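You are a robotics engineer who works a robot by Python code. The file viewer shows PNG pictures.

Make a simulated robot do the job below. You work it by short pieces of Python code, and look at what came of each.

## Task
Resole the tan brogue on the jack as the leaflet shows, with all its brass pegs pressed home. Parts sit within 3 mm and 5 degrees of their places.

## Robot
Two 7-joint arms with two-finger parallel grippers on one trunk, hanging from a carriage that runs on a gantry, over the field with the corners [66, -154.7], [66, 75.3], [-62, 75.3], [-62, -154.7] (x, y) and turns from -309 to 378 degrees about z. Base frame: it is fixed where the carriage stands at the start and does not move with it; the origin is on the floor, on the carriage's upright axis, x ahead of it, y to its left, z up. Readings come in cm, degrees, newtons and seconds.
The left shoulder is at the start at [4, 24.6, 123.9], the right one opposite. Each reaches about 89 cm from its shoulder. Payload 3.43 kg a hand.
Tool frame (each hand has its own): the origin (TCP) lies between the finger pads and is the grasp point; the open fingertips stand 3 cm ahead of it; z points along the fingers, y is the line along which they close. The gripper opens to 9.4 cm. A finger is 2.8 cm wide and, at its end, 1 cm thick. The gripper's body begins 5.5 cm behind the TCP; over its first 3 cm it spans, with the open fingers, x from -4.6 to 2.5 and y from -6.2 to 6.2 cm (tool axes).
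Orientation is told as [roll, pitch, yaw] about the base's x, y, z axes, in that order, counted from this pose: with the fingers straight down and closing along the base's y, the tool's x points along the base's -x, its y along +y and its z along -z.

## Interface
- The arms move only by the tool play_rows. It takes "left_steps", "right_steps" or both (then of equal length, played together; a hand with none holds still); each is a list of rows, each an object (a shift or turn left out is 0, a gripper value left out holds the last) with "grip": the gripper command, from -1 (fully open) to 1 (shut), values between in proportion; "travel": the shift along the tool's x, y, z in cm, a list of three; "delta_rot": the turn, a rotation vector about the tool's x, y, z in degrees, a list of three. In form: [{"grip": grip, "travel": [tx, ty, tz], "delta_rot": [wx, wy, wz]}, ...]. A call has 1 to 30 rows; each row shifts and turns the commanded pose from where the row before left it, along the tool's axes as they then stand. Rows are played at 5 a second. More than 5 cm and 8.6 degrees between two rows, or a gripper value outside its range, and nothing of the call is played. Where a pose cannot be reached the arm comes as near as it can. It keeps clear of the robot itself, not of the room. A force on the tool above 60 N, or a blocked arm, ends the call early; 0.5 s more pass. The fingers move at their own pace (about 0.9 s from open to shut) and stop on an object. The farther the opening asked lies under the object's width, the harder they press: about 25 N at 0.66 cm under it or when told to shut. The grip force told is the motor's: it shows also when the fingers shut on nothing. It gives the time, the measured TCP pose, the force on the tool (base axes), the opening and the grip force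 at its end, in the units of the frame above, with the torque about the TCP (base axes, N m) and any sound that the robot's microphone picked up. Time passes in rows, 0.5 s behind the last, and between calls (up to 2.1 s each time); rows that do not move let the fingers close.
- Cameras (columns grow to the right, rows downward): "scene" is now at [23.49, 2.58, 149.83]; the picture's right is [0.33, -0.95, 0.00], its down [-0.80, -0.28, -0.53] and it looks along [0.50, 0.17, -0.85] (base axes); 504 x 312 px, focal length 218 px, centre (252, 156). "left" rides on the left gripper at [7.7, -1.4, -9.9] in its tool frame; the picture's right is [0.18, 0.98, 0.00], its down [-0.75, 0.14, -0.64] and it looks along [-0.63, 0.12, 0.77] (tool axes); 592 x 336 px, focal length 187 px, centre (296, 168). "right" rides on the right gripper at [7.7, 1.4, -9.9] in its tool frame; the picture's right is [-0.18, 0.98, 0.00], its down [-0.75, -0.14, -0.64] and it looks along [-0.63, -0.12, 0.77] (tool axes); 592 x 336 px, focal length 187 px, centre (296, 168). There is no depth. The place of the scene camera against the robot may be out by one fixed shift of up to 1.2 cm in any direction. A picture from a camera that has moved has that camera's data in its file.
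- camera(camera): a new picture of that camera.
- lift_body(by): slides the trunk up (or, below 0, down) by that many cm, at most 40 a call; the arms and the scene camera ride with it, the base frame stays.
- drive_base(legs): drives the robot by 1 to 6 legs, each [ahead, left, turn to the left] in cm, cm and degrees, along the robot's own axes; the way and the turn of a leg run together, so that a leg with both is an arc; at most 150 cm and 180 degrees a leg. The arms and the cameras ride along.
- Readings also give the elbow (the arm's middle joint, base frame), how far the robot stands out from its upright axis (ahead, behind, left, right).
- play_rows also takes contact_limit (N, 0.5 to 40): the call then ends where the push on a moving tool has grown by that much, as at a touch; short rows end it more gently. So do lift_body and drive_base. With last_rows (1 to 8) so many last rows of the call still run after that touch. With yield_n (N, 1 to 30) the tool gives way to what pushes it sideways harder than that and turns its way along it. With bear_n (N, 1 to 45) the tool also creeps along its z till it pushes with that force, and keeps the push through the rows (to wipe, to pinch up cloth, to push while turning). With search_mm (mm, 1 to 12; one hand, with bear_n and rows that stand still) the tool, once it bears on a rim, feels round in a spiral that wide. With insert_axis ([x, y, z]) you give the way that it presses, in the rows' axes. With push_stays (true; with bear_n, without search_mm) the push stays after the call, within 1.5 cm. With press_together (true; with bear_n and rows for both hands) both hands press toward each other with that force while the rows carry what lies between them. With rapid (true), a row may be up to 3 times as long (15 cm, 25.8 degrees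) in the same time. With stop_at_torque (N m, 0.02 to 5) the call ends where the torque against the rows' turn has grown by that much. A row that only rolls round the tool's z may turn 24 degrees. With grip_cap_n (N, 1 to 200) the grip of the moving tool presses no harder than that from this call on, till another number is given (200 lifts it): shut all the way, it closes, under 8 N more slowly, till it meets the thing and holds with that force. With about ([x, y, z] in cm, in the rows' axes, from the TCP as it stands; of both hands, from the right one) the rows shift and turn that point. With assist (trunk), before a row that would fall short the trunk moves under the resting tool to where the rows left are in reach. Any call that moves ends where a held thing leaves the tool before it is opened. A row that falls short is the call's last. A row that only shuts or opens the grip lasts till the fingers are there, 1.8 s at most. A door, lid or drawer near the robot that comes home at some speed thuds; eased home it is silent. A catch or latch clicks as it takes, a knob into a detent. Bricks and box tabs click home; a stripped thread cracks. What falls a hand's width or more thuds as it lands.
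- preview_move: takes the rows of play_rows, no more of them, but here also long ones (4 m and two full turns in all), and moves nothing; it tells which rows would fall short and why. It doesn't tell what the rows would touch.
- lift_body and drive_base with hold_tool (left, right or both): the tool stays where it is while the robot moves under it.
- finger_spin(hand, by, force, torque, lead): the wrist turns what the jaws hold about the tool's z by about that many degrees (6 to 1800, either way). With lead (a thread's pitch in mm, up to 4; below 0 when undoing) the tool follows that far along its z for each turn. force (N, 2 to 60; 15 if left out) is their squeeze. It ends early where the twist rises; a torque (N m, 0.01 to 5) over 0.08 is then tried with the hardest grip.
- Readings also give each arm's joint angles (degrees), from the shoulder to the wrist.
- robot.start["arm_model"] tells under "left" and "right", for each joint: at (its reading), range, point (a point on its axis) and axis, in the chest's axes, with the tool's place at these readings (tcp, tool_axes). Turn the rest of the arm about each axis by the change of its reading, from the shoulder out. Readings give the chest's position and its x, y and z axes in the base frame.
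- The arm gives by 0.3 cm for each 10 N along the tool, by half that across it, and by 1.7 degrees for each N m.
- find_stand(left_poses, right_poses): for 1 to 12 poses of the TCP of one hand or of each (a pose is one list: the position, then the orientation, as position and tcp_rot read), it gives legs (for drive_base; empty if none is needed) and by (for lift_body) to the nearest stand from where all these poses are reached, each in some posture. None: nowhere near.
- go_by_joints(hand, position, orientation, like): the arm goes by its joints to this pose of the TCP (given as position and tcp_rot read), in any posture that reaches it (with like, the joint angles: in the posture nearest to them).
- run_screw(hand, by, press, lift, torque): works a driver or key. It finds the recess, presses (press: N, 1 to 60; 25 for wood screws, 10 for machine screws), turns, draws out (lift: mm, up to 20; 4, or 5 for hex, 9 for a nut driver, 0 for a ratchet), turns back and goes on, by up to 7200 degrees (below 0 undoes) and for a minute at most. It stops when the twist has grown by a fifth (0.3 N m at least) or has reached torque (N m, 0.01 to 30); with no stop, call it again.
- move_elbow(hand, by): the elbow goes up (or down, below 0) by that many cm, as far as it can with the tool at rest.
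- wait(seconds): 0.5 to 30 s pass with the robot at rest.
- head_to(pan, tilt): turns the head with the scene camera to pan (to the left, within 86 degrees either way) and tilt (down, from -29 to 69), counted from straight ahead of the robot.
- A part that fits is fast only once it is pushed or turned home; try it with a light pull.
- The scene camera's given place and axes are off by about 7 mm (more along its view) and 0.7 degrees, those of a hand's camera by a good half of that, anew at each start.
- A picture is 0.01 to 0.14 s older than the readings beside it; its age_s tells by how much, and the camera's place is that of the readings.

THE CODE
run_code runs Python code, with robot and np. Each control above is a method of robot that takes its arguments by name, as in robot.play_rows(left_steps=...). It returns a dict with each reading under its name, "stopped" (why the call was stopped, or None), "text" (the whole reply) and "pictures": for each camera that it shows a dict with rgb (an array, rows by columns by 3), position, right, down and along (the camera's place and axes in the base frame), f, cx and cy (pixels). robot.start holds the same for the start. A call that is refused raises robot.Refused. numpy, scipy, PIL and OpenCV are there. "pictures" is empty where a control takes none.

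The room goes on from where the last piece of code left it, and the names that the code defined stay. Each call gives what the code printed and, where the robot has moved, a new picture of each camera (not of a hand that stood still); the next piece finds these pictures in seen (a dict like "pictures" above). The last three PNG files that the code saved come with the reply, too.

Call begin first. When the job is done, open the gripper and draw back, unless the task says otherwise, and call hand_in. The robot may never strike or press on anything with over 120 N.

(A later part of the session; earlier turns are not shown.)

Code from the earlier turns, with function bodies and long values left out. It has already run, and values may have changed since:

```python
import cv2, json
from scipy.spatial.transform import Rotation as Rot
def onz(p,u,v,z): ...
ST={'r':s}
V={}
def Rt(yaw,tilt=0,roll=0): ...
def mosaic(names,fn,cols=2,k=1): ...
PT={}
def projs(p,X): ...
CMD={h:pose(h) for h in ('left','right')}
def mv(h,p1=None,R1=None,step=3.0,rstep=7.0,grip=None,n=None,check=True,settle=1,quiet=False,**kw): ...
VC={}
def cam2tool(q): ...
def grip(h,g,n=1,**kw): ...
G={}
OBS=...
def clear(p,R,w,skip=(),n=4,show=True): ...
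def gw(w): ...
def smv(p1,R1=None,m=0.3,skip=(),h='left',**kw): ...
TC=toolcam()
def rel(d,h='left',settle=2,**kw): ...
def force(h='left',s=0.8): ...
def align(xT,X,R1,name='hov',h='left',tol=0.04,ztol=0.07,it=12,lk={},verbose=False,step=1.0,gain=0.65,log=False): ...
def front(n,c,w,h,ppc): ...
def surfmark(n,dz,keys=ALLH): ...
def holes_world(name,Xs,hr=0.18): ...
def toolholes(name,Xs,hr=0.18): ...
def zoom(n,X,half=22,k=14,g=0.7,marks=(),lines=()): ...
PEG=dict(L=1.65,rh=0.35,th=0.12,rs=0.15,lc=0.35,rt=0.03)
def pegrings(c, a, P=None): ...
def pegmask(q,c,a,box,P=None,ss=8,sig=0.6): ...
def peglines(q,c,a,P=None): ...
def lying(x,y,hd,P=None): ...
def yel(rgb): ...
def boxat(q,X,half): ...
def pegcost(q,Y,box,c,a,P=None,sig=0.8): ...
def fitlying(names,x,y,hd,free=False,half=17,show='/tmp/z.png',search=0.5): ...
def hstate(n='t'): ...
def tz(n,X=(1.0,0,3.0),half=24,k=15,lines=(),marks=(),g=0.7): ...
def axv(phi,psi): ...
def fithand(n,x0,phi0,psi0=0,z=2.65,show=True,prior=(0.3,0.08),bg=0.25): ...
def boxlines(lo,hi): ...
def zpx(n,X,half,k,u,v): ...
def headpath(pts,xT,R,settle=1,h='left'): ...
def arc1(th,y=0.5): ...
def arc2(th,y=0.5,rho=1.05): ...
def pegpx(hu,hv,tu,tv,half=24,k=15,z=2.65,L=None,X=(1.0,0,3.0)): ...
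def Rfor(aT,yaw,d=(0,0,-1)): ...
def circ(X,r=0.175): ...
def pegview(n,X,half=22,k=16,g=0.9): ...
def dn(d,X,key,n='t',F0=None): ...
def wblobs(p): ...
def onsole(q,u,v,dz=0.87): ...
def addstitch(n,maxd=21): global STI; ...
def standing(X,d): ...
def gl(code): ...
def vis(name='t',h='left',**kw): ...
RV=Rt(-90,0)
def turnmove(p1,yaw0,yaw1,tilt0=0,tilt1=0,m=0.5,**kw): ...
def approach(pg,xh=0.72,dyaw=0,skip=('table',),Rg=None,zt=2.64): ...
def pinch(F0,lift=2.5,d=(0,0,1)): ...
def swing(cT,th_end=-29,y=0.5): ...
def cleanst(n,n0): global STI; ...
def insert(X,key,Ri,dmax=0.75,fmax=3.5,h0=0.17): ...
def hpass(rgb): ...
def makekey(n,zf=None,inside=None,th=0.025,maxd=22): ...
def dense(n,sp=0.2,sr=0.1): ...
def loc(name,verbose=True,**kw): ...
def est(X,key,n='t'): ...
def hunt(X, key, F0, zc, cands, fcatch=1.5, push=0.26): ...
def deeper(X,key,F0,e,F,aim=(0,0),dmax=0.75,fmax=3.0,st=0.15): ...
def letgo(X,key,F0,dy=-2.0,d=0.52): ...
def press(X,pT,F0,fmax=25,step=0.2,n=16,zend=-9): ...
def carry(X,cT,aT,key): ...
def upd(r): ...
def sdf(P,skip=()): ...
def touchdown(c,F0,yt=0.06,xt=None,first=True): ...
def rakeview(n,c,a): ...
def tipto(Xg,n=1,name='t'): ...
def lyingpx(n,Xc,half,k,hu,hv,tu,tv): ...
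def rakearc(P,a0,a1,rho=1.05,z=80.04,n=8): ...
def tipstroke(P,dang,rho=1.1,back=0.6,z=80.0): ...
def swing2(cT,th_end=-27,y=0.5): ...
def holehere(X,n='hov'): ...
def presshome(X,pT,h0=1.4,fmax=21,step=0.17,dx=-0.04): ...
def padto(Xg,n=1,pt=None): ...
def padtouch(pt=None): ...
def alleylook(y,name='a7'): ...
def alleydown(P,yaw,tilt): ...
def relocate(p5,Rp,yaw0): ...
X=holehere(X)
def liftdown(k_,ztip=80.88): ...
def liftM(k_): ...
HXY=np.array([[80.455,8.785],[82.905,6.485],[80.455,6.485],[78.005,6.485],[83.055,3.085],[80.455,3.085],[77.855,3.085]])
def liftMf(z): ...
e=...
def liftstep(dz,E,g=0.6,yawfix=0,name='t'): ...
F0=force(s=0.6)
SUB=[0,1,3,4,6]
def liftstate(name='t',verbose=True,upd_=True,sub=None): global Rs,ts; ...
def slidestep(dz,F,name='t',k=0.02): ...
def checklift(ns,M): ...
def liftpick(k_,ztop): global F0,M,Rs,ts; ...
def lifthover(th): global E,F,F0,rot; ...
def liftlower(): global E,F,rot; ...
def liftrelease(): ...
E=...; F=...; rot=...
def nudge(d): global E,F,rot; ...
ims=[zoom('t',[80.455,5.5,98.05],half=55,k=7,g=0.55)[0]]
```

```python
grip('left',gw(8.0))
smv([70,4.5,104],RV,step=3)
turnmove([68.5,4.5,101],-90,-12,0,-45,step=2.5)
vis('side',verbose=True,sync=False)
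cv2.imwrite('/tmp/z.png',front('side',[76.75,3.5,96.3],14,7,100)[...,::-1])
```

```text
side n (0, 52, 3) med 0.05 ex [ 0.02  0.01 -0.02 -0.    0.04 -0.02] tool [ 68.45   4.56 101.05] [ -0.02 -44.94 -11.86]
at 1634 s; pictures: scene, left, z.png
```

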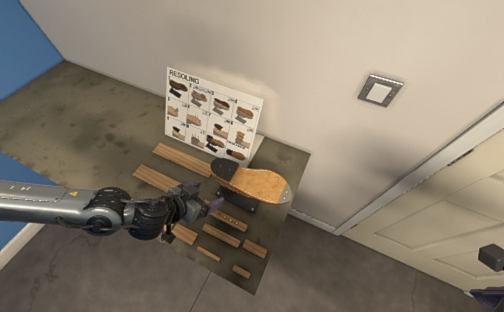

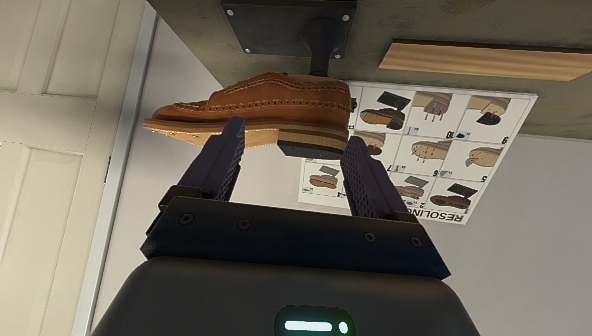

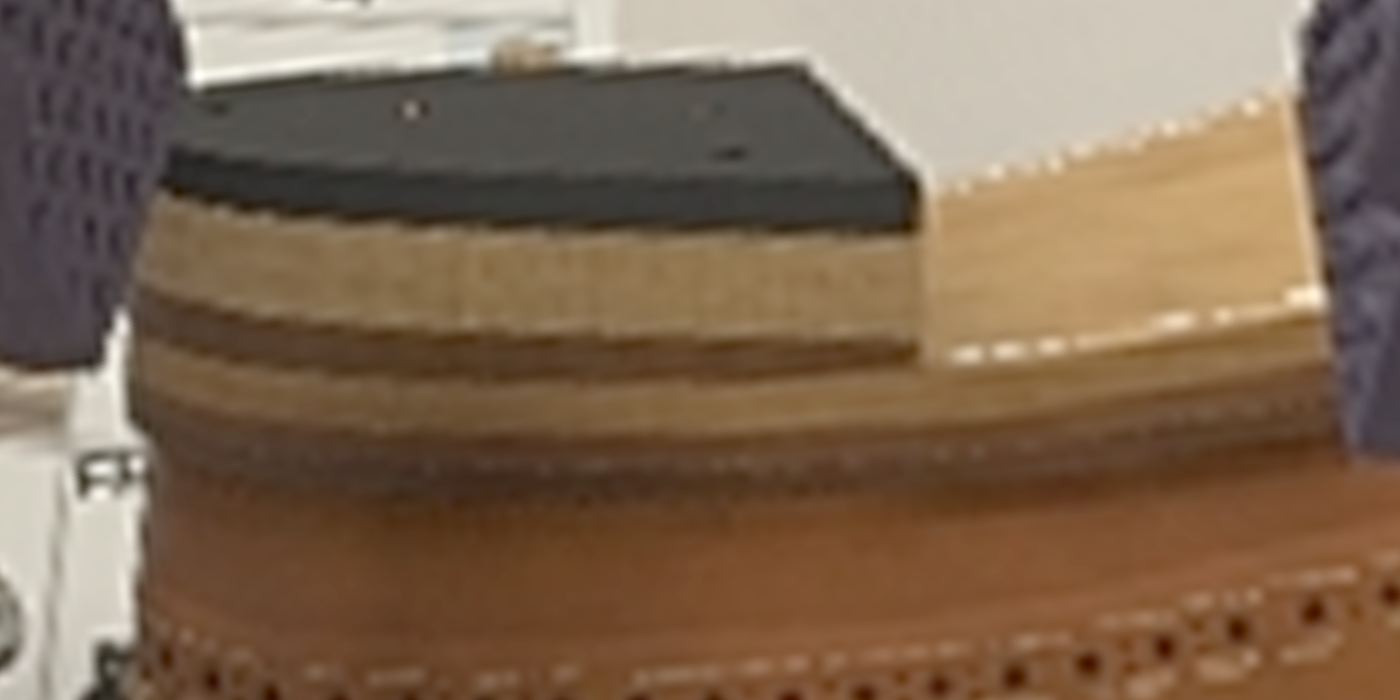

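```python
OBS['heel']=((76.75,1.3,95),(84.15,9.8,98.07))
for i in range(5):
    Hd=np.array(G['LP%d'%i]);print(i,Hd.round(2),end=' ')
    for yaw in (-90,):
        R_=Rt(yaw,0);clear(Hd-R_@np.array([0.8,0.05,2.5]),R_,1.7,skip=('lpegs','lrack'))
print(PEG)
```

```text
0 [69.3   4.53 84.27] [(1.07, 'body', 'shoe'), (1.3, 'body', 'heel'), (3.16, 'fingers', 'srack'), (3.65, 'fingers', 'toe')]
1 [69.26  2.19 84.33] [(0.94, 'body', 'shoe'), (1.34, 'body', 'heel'), (3.17, 'fingers', 'srack'), (3.83, 'fingers', 'table')]
2 [69.26 -0.17 84.32] [(0.58, 'body', 'shoe'), (1.34, 'body', 'heel'), (3.17, 'fingers', 'srack'), (3.82, 'fingers', 'table')]
3 [69.26 -2.5  84.35] [(0.19, 'body', 'shoe'), (2.29, 'body', 'heel'), (3.19, 'fingers', 'srack'), (3.46, 'wrist', 'shoe')]
4 [69.26 -4.88 84.31] [(0.0, 'body', 'shoe'), (2.97, 'wrist', 'shoe'), (3.17, 'fingers', 'srack'), (3.81, 'fingers', 'table')]
{'L': 1.5, 'rh': 0.35, 'th': 0.12, 'rs': 0.15, 'lc': 0.35, 'rt': 0.03}
at 1634 s; pictures: none, as the robot has not moved
```

```python
smv([64.5,0,97],Rt(-12,-25),step=2.5,settle=2)
smv([66.5,-0.5,88.5],Rt(-12,-25),step=2.5,settle=3)
vis('lp1',verbose=True)
smv([66,-1,95],Rt(-12,-25),step=2.5)
turnmove([66.5,-4,94],-12,-90,-25,0,step=2.5)
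vis('lp2',verbose=True)
ims=[]
for n in('lp1','lp2'):
    for i in (4,3,2,1,0):
        Hd=np.array(G['LP%d'%i]);ims.append(zoom(n,Hd-[0,0,0.5],half=16,k=9,g=0.9,lines=peglines(VC[n],Hd,np.array([0,0,-1.])))[0])
mosaic(ims,'/tmp/z.png',5)
```

```text
lp1 n (6, 7, 0) med 0.04 ex [-0.    0.01  0.02  0.04 -0.09  0.07] tool [66.52 -0.37 88.54] [  0.03 -24.96 -12.17]
lp2 n (5, 0, 19) med 0.11 ex [ 0.01 -0.08  0.02  0.01 -0.06 -0.02] tool [66.45 -3.99 93.91] [ -0.22  -0.06 -90.15]
at 1641 s; pictures: scene, left, z.png
```

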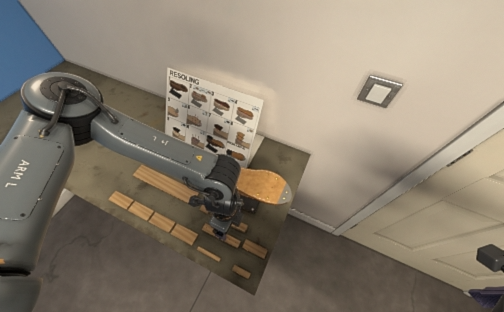

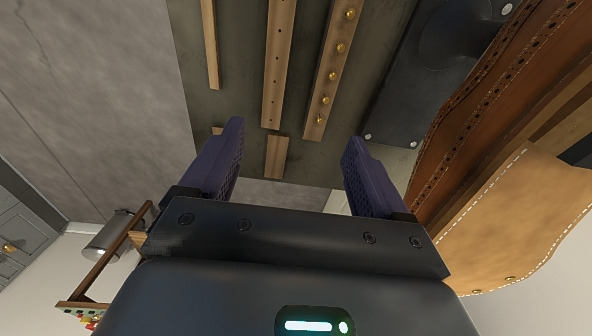

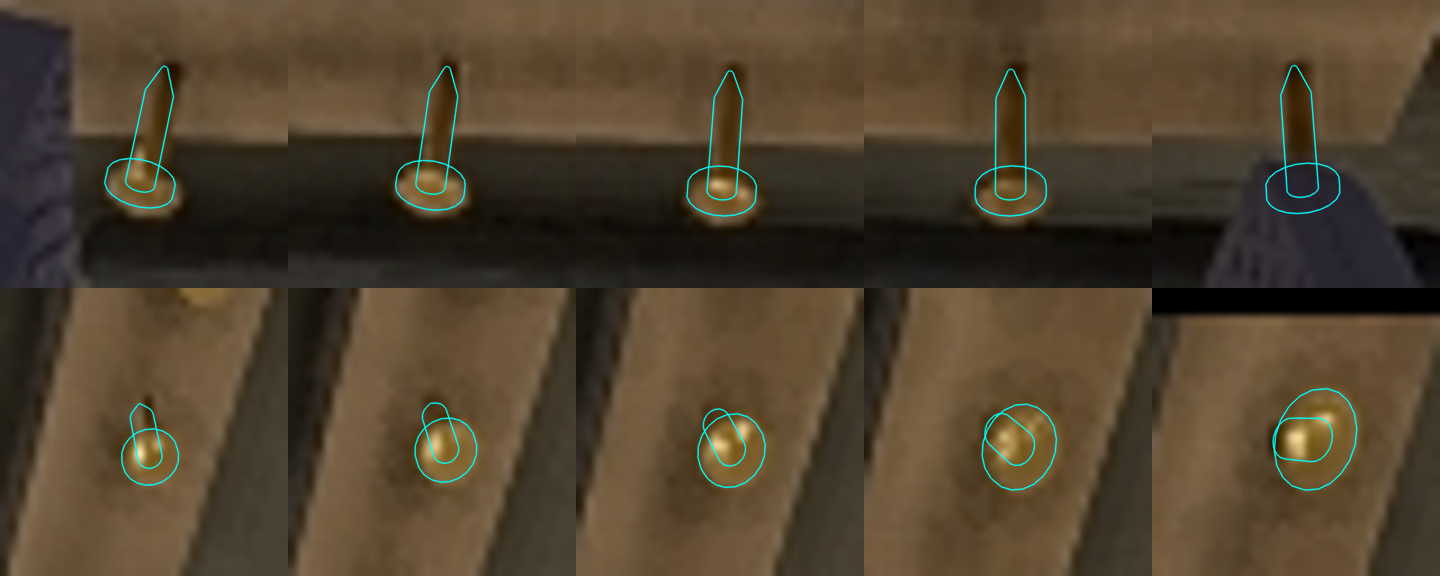

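```python
def Rroll(th): return Rot.from_euler('y',-th,degrees=True).as_matrix()@RV
LPH={i:np.array([G['LP%d'%i][0],G['LP%d'%i][1],84.38]) for i in range(5)}
hT=np.array([0.8,0.05,2.45])
PEG['L']=3.6
def lphover(i,th):
    Rg=Rroll(th);Hd=LPH[i]
    clear(Hd-Rg@hT,Rg,1.7,skip=('lpegs','lrack'))
    grip('left',gw(1.7),grip_cap_n=200)
    smv(Hd+[-1.5,0,5]-Rg@hT,Rg,step=2.5,settle=2);vis('t',verbose=True)
    smv(Hd+[0,0,1.3]-Rg@hT,Rg,step=1.5,settle=2,skip=('lpegs',));vis('t',verbose=True)
    t,R=align(hT,Hd+Rg@[0,0,-1.0],Rg,tol=0.07,ztol=0.1,it=5,log=True)
    c=(Hd-t)@R
    mosaic([tz('hov',g=0.9),tz('hov',g=0.9,lines=peglines(TC,c,R.T@[0,0,-1.],dict(PEG,L=1.5)))],'/tmp/z.png',2)
    return Rg,Hd
Rg,Hd=lphover(4,5)
```

```text
[(1.01, 'body', 'shoe'), (3.1, 'fingers', 'srack'), (3.66, 'fingers', 'table'), (4.02, 'fingers', 'blkF')]
t n (4, 0, 21) med 0.22 ex [-0.08 -0.    0.01  0.07  0.01 -0.11] tool [67.45 -5.75 91.8 ] [  5.1   -0.09 -90.1 ]
t n (3, 0, 0) med 0.12 ex [-0.01  0.   -0.04  0.03  0.    0.04] tool [69.05 -5.65 88.2 ] [  4.99  -0.06 -90.03]
align 2 err [0.056, 0.006, -0.065] rot [-0.11 -0.07  0.07] F [0.7, 0.4, -0.4] [[-0.03, 0.08, -0.09], [0.06, 0.01, -0.06]]
at 1645 s; pictures: scene, left, z.png
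```

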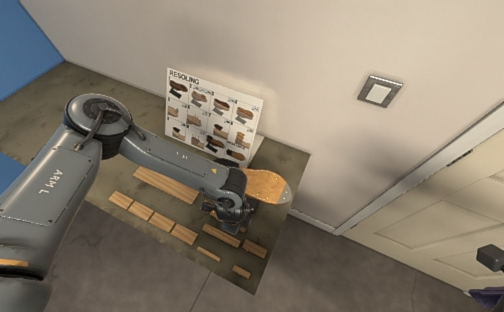

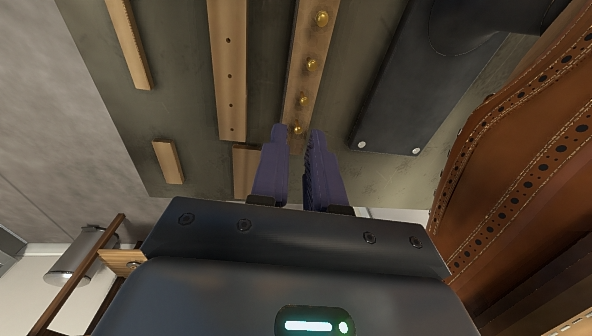

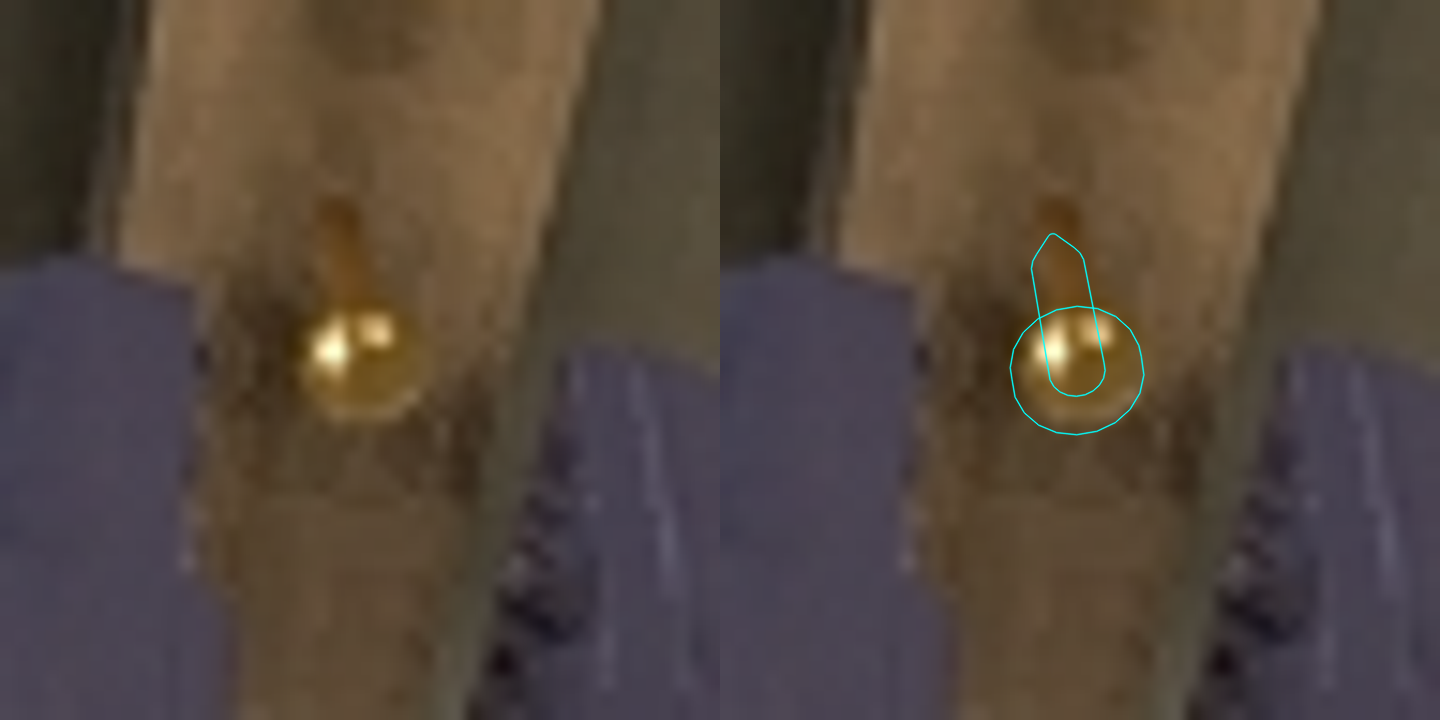

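```python
def headfind(n,cT_,rad=3.5):
    img=V[n]['rgb'].astype(float);uv,z=projs(TC,cT_);uv=uv[0];rp=0.34*187/z[0]
    u0,v0=int(uv[0])-14,int(uv[1])-14;w=img[v0:v0+29,u0:u0+29]
    s=(w[...,1]-w[...,2])/(w[...,1]+25)+0.5*np.clip((w[...,1]-np.median(w[...,1]))/100,0,0.3)
    s=np.clip(s,np.percentile(s,55),np.percentile(s,95))
    yy,xx=np.mgrid[:29,:29];xx=xx+u0+.5;yy=yy+v0+.5;best=None
    for du in np.arange(-rad,rad+.01,0.125):
        for dv in np.arange(-rad,rad+.01,0.25):
            rr=np.hypot(xx-uv[0]-du,(yy-uv[1]-dv)/0.92);a=np.clip(rp+.5-rr,0,1);b=np.clip(rp+2.5-rr,0,1)-a
            sc=(a*s).sum()/a.sum()-(b*s).sum()/b.sum()
            if best is None or sc>best[0]: best=(sc,uv[0]+du,uv[1]+dv)
    return onz(TC,best[1],best[2],cT_[2]),best[0]
def lpdown(Rg,Hd,it=6):
    global F0
    F0=force(s=0.5)
    t,R=cam2tool(VC['hov']);c,sc=headfind('hov',(Hd-t)@R);Hd=t+R@c;print('head here',Hd.round(3),sc)
    r=mv('left',Hd-Rg@hT,Rg,n=2,quiet=True,check=False,settle=2)
    for i in range(it):
        t,R=vis('t',sync=False);c,sc=headfind('t',(Hd-t)@R);e=c-hT;print('head-aim',e.round(3).tolist(),round(sc,2),(np.array(r['left_wrist_force'])-F0).round(1))
        if abs(e[1])<0.04 and abs(e[0])<0.15 and abs(e[2])<0.15 or i==it-1: break
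        d=R@(e*[0.6 if abs(e[0])>0.1 else 0,0.7,0.6 if abs(e[2])>0.1 else 0]);r=rel(d,n=1,settle=1)
    CMD['left']=(t,CMD['left'][1])
    mosaic([tz('t',g=0.9),tz('t',g=0.9,lines=peglines(TC,c,R.T@[0,0,-1.],dict(PEG,L=1.55)))],'/tmp/z.png',2)
    return t+R@c
Hd=lpdown(Rg,Hd)
```

```text
head here [69.26 -4.84 84.38] 0.10671203917977384
head-aim [-0.097, 0.023, 0.139] 0.12 [-0.7 -0.1  1. ]
at 1646 s; pictures: scene, left, z.png
```

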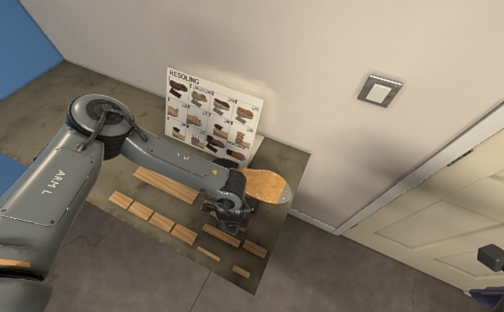

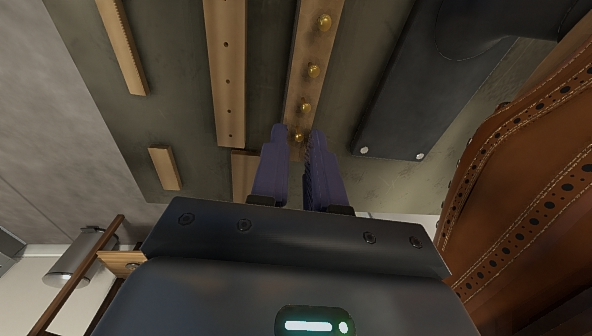

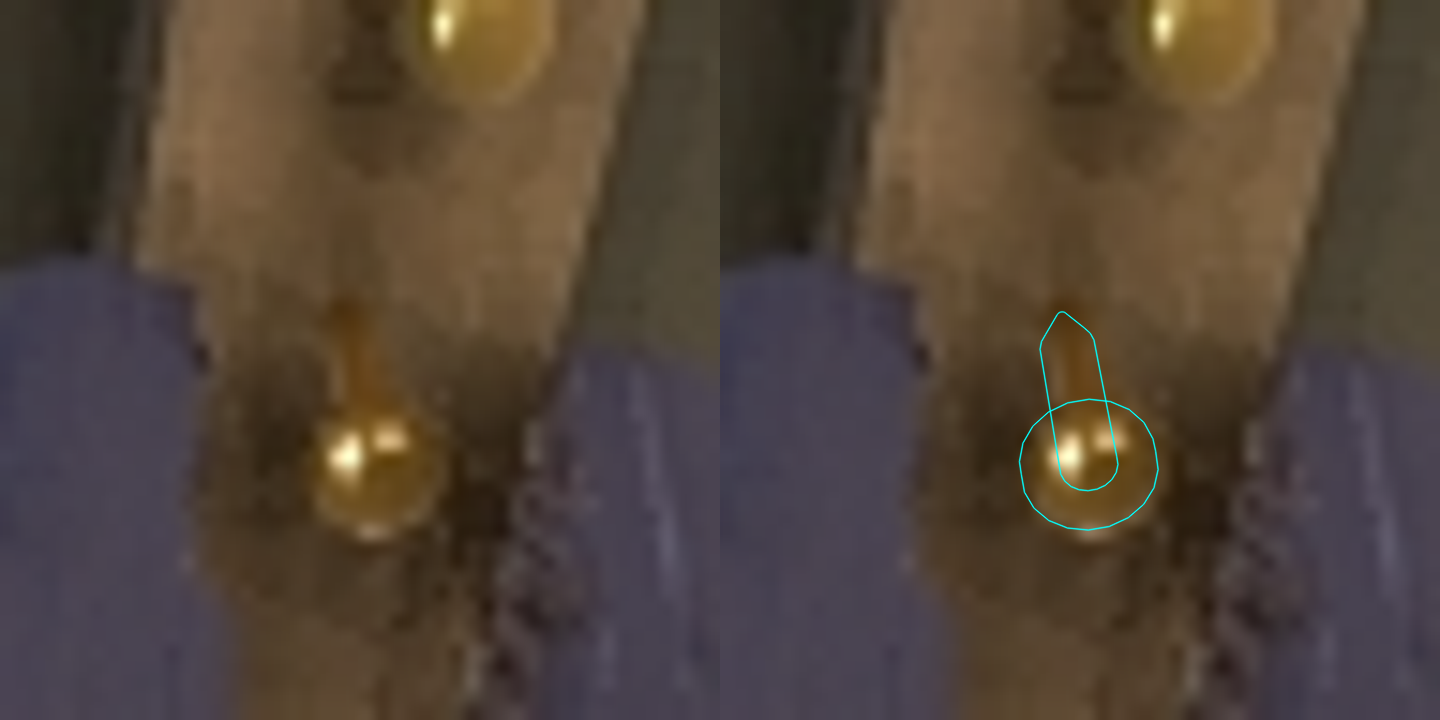

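```python
def lppinch():
    r=grip('left',gw(1.0),grip_cap_n=5);print(r['left_grip_width'],r['left_grasp_force'])
    r=grip('left',gw(0.4),grip_cap_n=5);F=force(s=0.5)-F0;print(r['left_grip_width'],r['left_grasp_force'],r['stopped'],F)
    if np.linalg.norm(F[:2])>1.2:
        rel(np.r_[np.clip(F[:2]*0.02,-.08,.08),0],n=1);F=force(s=0.5)-F0;print(ST['r']['left_grip_width'],F)
    return F
def lppull(F,steps):
    ims=[]
    for dz in steps:
        r=rel(np.r_[np.clip(F[:2]*0.025,-.08,.08),dz],n=1,settle=3);F=np.array(r.get('left_mean force',r['left_wrist_force']))-F0
        t,R=vis('t',sync=False);print((t+R@hT-Hd).round(2).tolist(),'F',F.round(1).tolist(),'w',r['left_grip_width'],r['left_grasp_force'],r['stopped'] or '')
        ims.append(tz('t',half=30,k=8,g=0.9,X=(1.2,0,3.6)))
        if np.linalg.norm(F)>4 or r['left_grip_width']<0.5: break
    mosaic(ims[-6:],'/tmp/z.png',3);return F
F=lppinch();vis('t0',sync=False)
if 0.5<ST['r']['left_grip_width']<0.75: F=lppull(F,[0.2,0.3,0.4])
```

```text
1.32 0.0
0.62 13.5 None [ 0.12 -0.14  0.99]
[-0.05, 0.06, 0.27] F [1.4, 0.4, -1.8] w 0.62 13.6 
[-0.02, 0.01, 0.54] F [-0.1, 1.0, -1.1] w 0.62 13.5 
[-0.03, -0.0, 1.07] F [-0.4, 0.2, 0.1] w 0.62 13.1
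at 1652 s; pictures: scene, left, z.png
```

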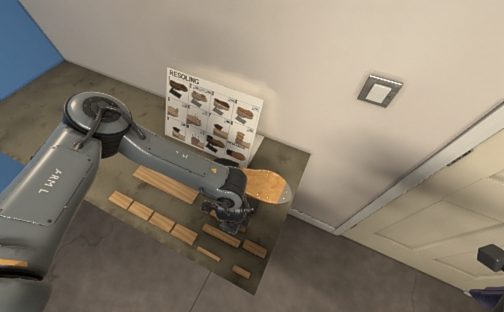

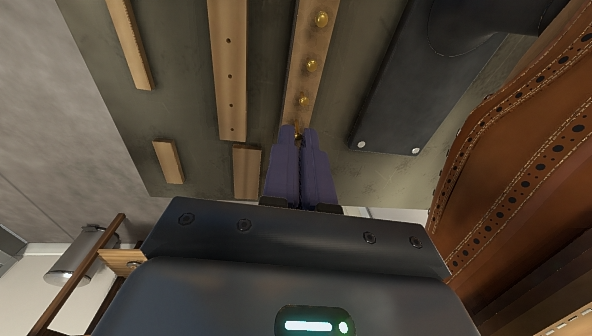

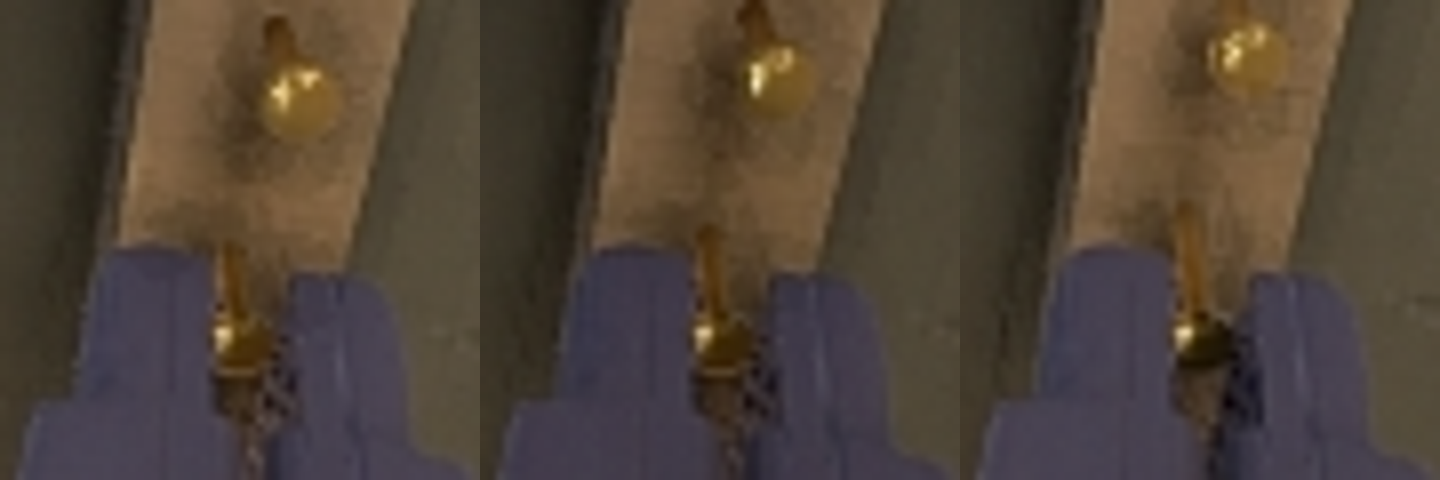

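```python
F=lppull(F,[0.4,0.4,0.4,0.4,0.5,0.6])
```

```text
[0.05, 0.02, 1.42] F [-0.5, 0.1, 0.2] w 0.62 13.5 
[0.03, -0.08, 1.78] F [-0.4, 0.3, 0.2] w 0.62 13.4 
[-0.03, -0.02, 2.15] F [-0.3, 0.4, 0.7] w 0.62 12.9 
[-0.03, -0.01, 2.7] F [-0.2, 0.1, 0.6] w 0.62 13.5 
[-0.16, -0.05, 3.2] F [0.0, 0.1, 0.4] w 0.62 13.0 
[-0.13, -0.03, 3.79] F [-0.1, 0.2, -0.1] w 0.62 13.5
at 1658 s; pictures: scene, left, z.png
```

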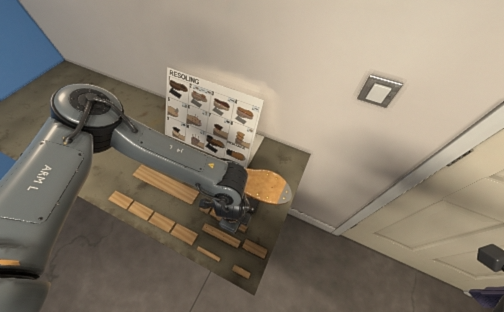

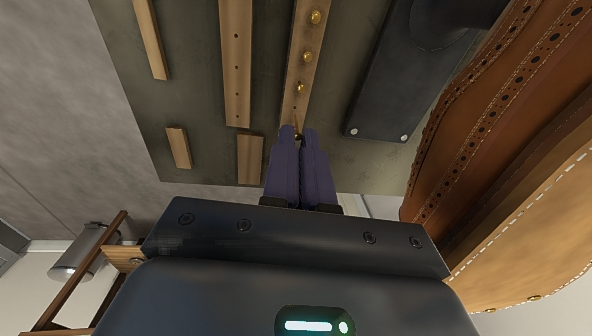

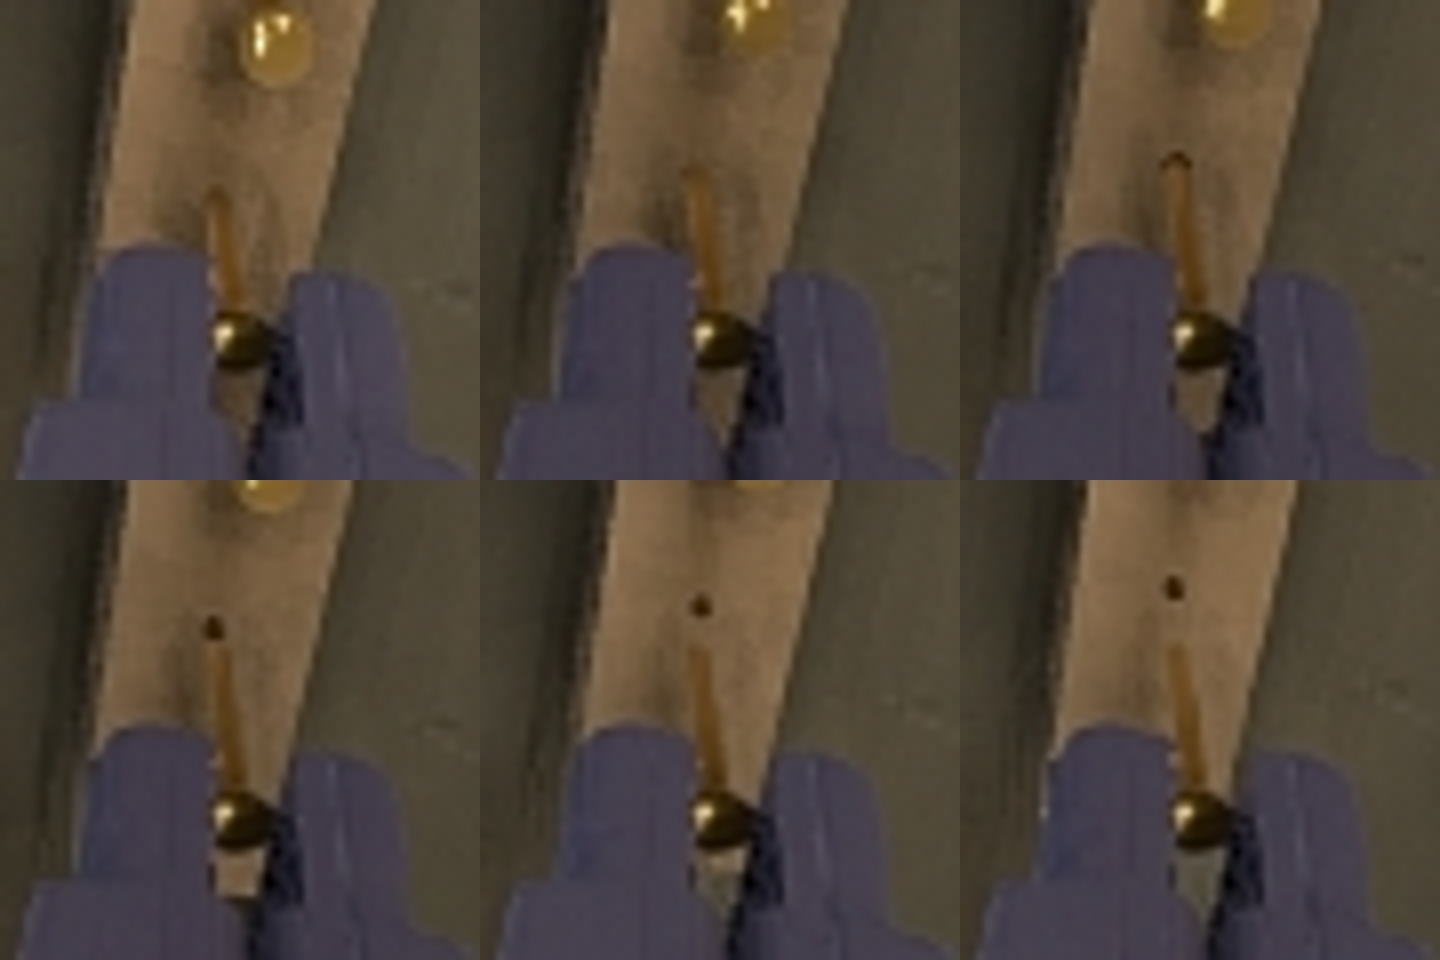

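```python
KH={i:np.r_[HXY[j],98.05] for i,j in enumerate(SUB)}
def lpcarry(i,Rg):
    p=CMD['left'][0]
    smv([p[0]-1.5,p[1]+0.3,p[2]+4],step=1.5,skip=('lpegs',))
    smv([68.5,3,106.5],step=2.5)
    X=KH[i];r=smv(X+[0,-0.8,1.5]-Rg@hT+[0,0,3.65],Rg,step=2.5,settle=3)
    print(r['left_grip_width'],r['left_grasp_force'])
    t,R=vis('t',verbose=True)
    W=holes_world('t',[KH[j] for j in range(5)]);print([None if w is None else (w-KH[j])[:2].round(3).tolist() for j,w in enumerate(W)])
    mosaic([tz('t',half=22,k=20,g=0.7,X=(0.8,0,4.5))],'/tmp/z.png',1)
lpcarry(0,Rg)
```

```text
left t 1664.2 pos [80.22, 6.84, 105.29] rot [5.1, 0.0, -90.0] F [0.2, 0.3, 0.3] T [-0.01, -0.01, 0.0] w 0.62 g 13.3 stop None
    cmd [ 80.19   7.18 105.64] meas-cmd [ 0.03 -0.34 -0.35] rot err 0.1 q [107.1, 46.8, -119.4, 102.1, -68.1, 3.9, 53.8]
0.62 13.3
t n (6, 55, 0) med 0.06 ex [ 0.    0.    0.04 -0.05  0.02 -0.04] tool [ 80.15   6.88 105.33] [  5.02  -0.12 -90.02]
[[0.01, -0.012], [-0.003, 0.007], [0.017, -0.022], None, [0.015, 0.003]]
at 1664 s; pictures: scene, left, z.png
```

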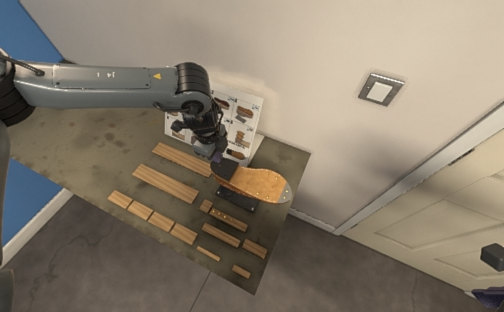

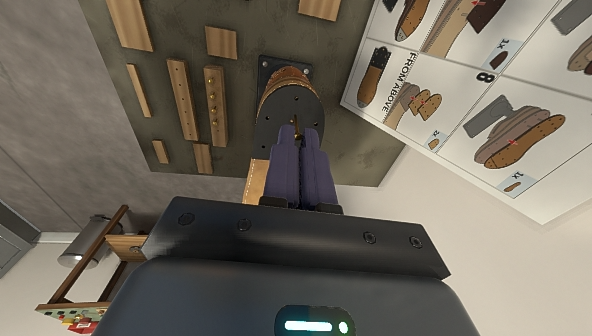

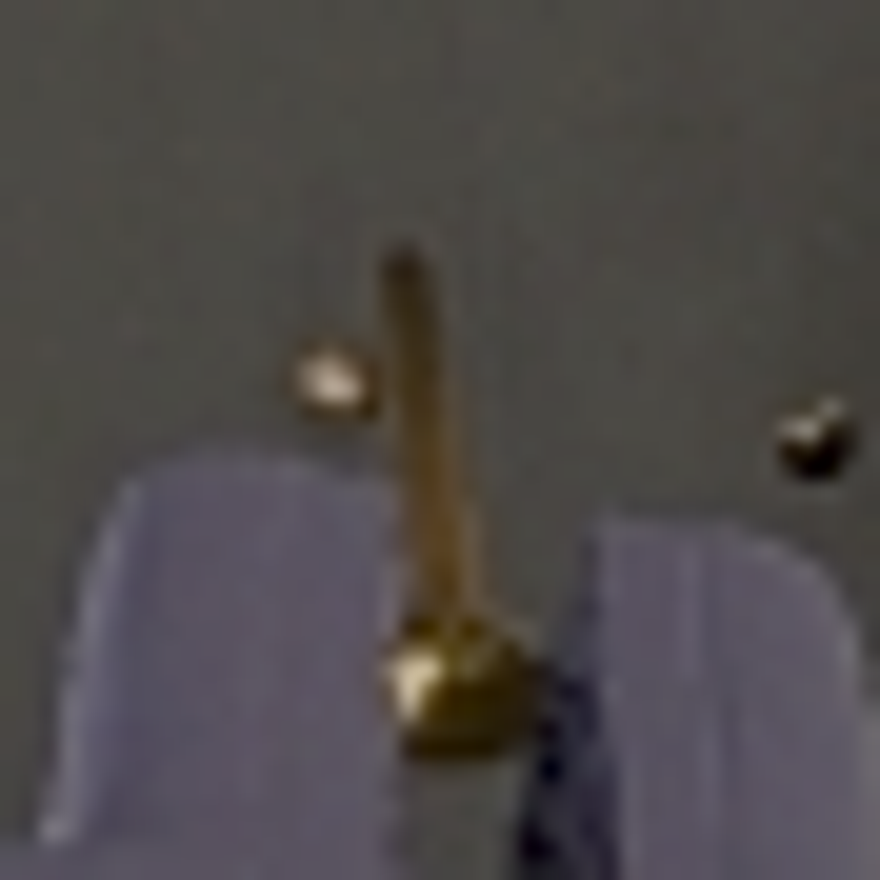

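```python
PEG['L']=3.65
cT,aT=pegpx(455,685,402,245,half=22,k=20,z=2.59,X=(0.8,0,4.5));tT=cT+aT*PEG['L']
print('axis in world',(CMD['left'][1]@aT).round(3))
for j in range(5):
    PT['kH%d'%j]=KH[j].copy()
mosaic([tz('t',half=22,k=16,g=0.7,X=(0.8,0,4.5),lines=l) for l in ((),peglines(TC,cT,aT))],'/tmp/z.png',2)
```

```text
head [0.759, -0.002, 2.59] phi 88.3 psi -3.8 tip [0.865, -0.247, 6.23]
axis in world [ 0.02  0.03 -1.  ]
at 1664 s; pictures: z.png
```

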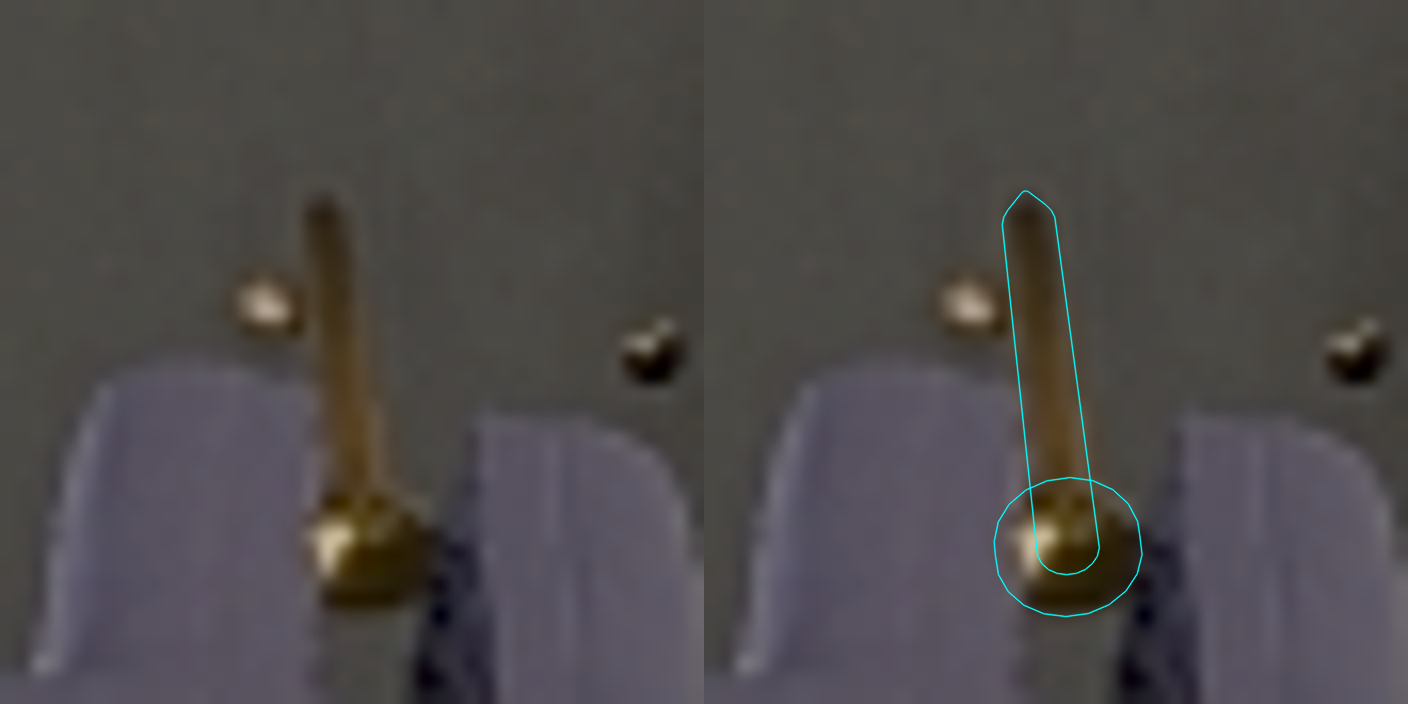

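```python
cT[1]=0.04;aT=(tT-cT)/np.linalg.norm(tT-cT);tT=tT+[-0.03,0,0.07]
def lpview(n,X,k=13):
    t,R=cam2tool(VC[n]);return tz(n,half=18,k=k,g=0.6,X=(0.8,0,4.8),lines=[(circ(X)-t)@R])
def lpdn(d,X,n='t'):
    r=rel(d,n=1,settle=3);t,R=vis(n,sync=False);F=np.array(r.get('left_mean force',r['left_wrist_force']))-F0
    e=t+R@tT-X;eh=t+R@cT-X
    print('tip',e.round(2).tolist(),'head',eh[:2].round(2).tolist(),'F',F.round(1).tolist(),'w',r['left_grip_width'],r['stopped'] or '',[l for l in r['text'].split('\n') if 'sound' in l.lower() or 'hear' in l.lower()] or '')
    return e,eh,F
def lpstart(i,Ri):
    global F0,e,eh,F,X
    X=KH[i].copy()
    t,R=align(tT,X+[0,0,0.7],Ri,tol=0.12,ztol=0.12,it=3)
    W=holes_world('hov',[X])[0];print('hole offset',None if W is None else (W-X).round(3))
    t,R=align(tT,X+[0,0,0.25],Ri,log=True,tol=0.04,ztol=0.07);ims=[lpview('hov',X)]
    F0=force(s=0.6);e=t+R@tT-X
    e,eh,F=lpdn([-e[0]*.5,-e[1]*.5,-e[2]-0.25],X);ims.append(lpview('t',X))
    if F[2]<1.5:
        e,eh,F=lpdn([-eh[0]*.4,-eh[1]*.4,-0.25],X);ims.append(lpview('t',X))
    mosaic(ims,'/tmp/z.png',3)
Ri=Rg
lpstart(0,Ri)
```

```text
align 2 err [0.127, -0.014, 0.021] rot [-0.1   0.04 -0.  ] F [0.6, -0.3, 0.1] 
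hole offset [0.04 0.   0.  ]
align 3 err [-0.001, 0.031, -0.031] rot [-0.12  0.   -0.01] F [-0.3, -0.3, 0.7] [[-0.12, -0.03, 0.06], [-0.12, -0.03, 0.06], [-0.0, 0.03, -0.03]]
tip [0.01, 0.02, -0.16] head [-0.03, -0.05] F [0.1, 0.1, 0.4] w 0.62  
tip [0.08, 0.05, -0.46] head [0.03, -0.02] F [0.4, 0.3, 0.4] w 0.62
at 1670 s; pictures: scene, left, z.png
```

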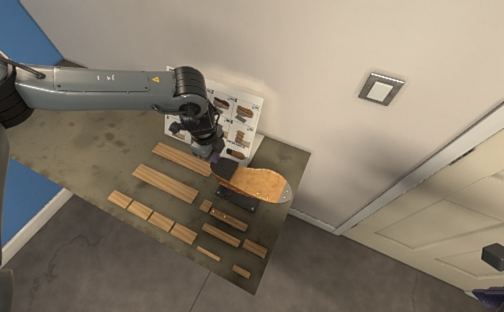

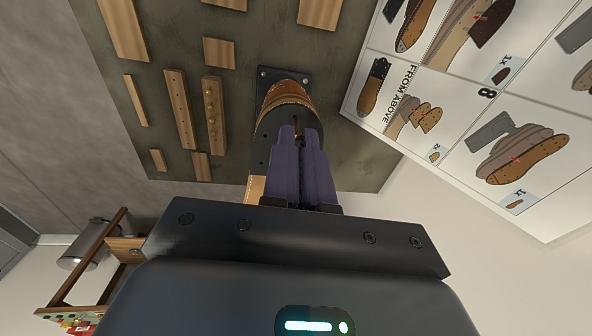

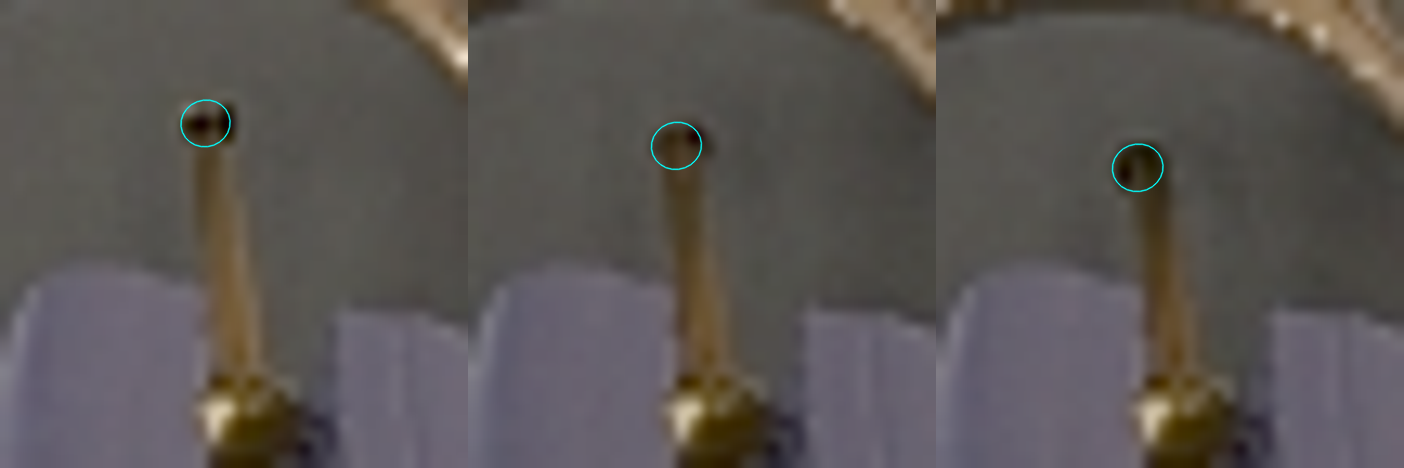

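```python
def lpfeed(X,dmax=2.7,fmax=3.5,st=0.3,n=14):
    global e,eh,F
    ims=[]
    for i in range(n):
        if F[2]>fmax or e[2]<-dmax+0.08 or np.linalg.norm(F[:2])>3: break
        g=0.5 if e[2]>-1.2 else 0.25
        lat=-g*eh[:2]+np.clip(0.02*F[:2],-.06,.06)*(np.linalg.norm(F[:2])>0.9)
        e,eh,F=lpdn(np.r_[lat,max(-st,-dmax-e[2])],X);ims.append(lpview('t',X,k=10))
    if ims: mosaic(ims[-4:],'/tmp/z.png',4)
X=X+[0.04,0,0]
lpfeed(X)
```

```text
tip [0.04, 0.06, -0.73] head [-0.01, -0.01] F [0.0, 0.1, -0.0] w 0.62  
tip [-0.05, 0.01, -1.04] head [-0.09, -0.05] F [0.0, 0.4, -0.2] w 0.62  
tip [0.05, 0.08, -1.33] head [0.02, 0.01] F [-0.2, -0.2, 0.1] w 0.65  
tip [0.17, -0.01, -1.49] head [0.13, -0.08] F [0.1, -0.1, 3.2] w 0.65  
tip [0.15, 0.06, -1.78] head [0.11, -0.01] F [-0.1, -0.1, 3.6] w 0.65
at 1674 s; pictures: scene, left, z.png
```

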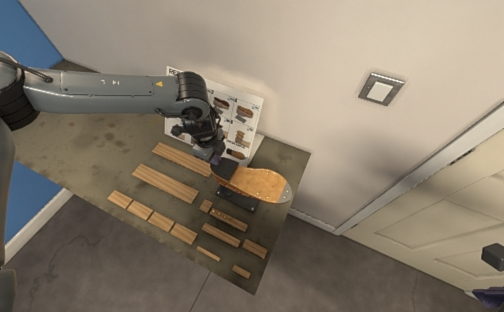

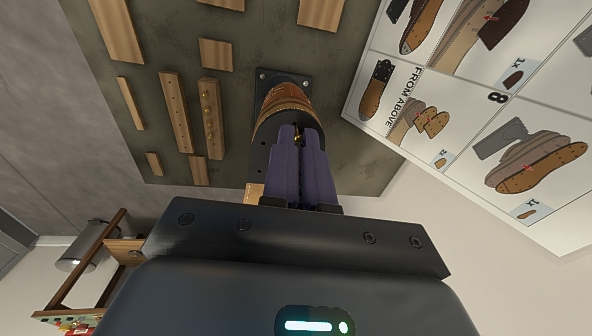

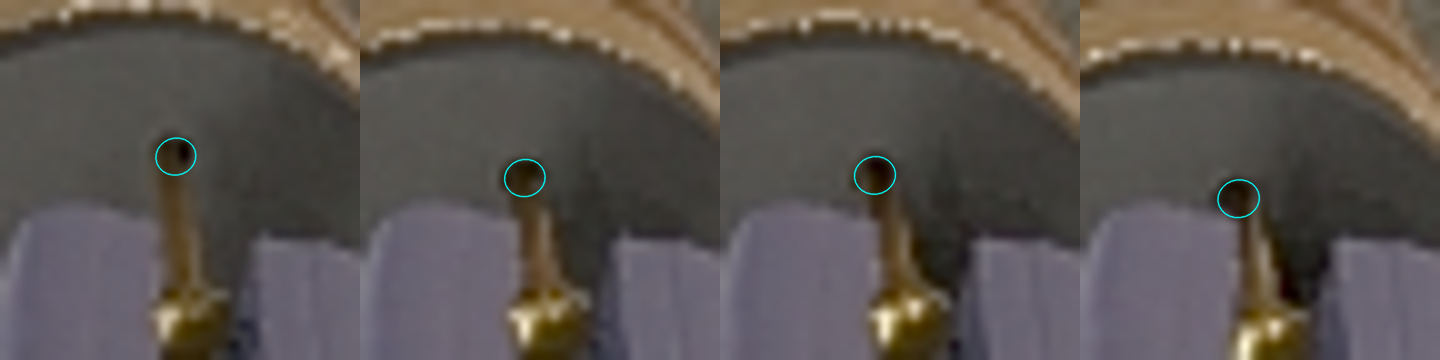

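```python
print(ST['r']['left_grasp_force'])
ims=[]
e,eh,F=lpdn([-0.08,0,0.08],X);ims.append(lpview('t',X,k=10))
e,eh,F=lpdn([-eh[0]*.7,-eh[1]*.7,0.0],X);ims.append(lpview('t',X,k=10))
e,eh,F=lpdn([-eh[0]*.7-0.02,-eh[1]*.7,-0.2],X);ims.append(lpview('t',X,k=10))
mosaic([tz('t',half=18,k=20,g=0.6,X=(0.8,0,3.4))]+ims,'/tmp/z.png',4)
print(ST['r']['left_grasp_force'])
```

```text
6.5
tip [0.04, 0.1, -1.79] head [0.01, 0.04] F [-0.1, 0.1, 2.4] w 0.63  
tip [0.04, 0.1, -1.8] head [0.01, 0.04] F [0.0, -0.4, 2.8] w 0.63  
tip [-0.07, 0.18, -1.96] head [-0.11, 0.11] F [-0.3, 0.3, 4.2] w 0.63  
Traceback (most recent call last):
  File "code255", line 6, in <module>
    mosaic([tz('t',half=18,k=20,g=0.6,X=(0.8,0,3.4))]+ims,'/tmp/z.png',4)
    ~~~~~~^^^^^^^^^^^^^^^^^^^^^^^^^^^^^^^^^^^^^^^^^^^^^^^^^^^^^^^^^^^^^^^
  File "code16", line 24, in mosaic
    im=np.vstack([np.hstack(ims[i:i+cols]) for i in range(0,len(ims),cols)])
                  ~~~~~~~~~^^^^^^^^^^^^^^^
ValueError: all the input array dimensions except for the concatenation axis must match exactly, but along dimension 0, the array at index 0 has size 720 and the array at index 1 has size 360
at 1677 s; pictures: scene
```

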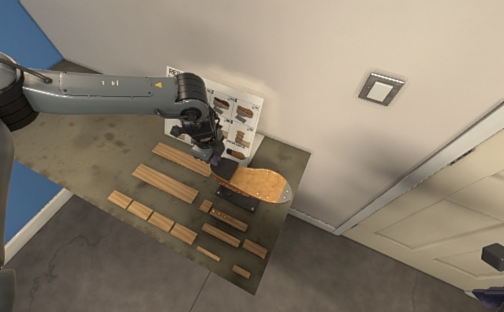

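```python
t,R=cam2tool(VC['t'])
outs=[]
for d in (None,1.5,1.75):
    L_=() if d is None else peglines(TC,(X+[0,0,3.65-d]-t)@R,R.T@[0,0,-1.],dict(PEG,L=3.65-d,lc=0.01,rt=0.15))
    outs.append(tz('t',half=16,k=15,g=0.6,X=(0.8,0,3.0),lines=L_))
mosaic(outs,'/tmp/z.png',3)
```

```text
at 1677 s; pictures: z.png
```

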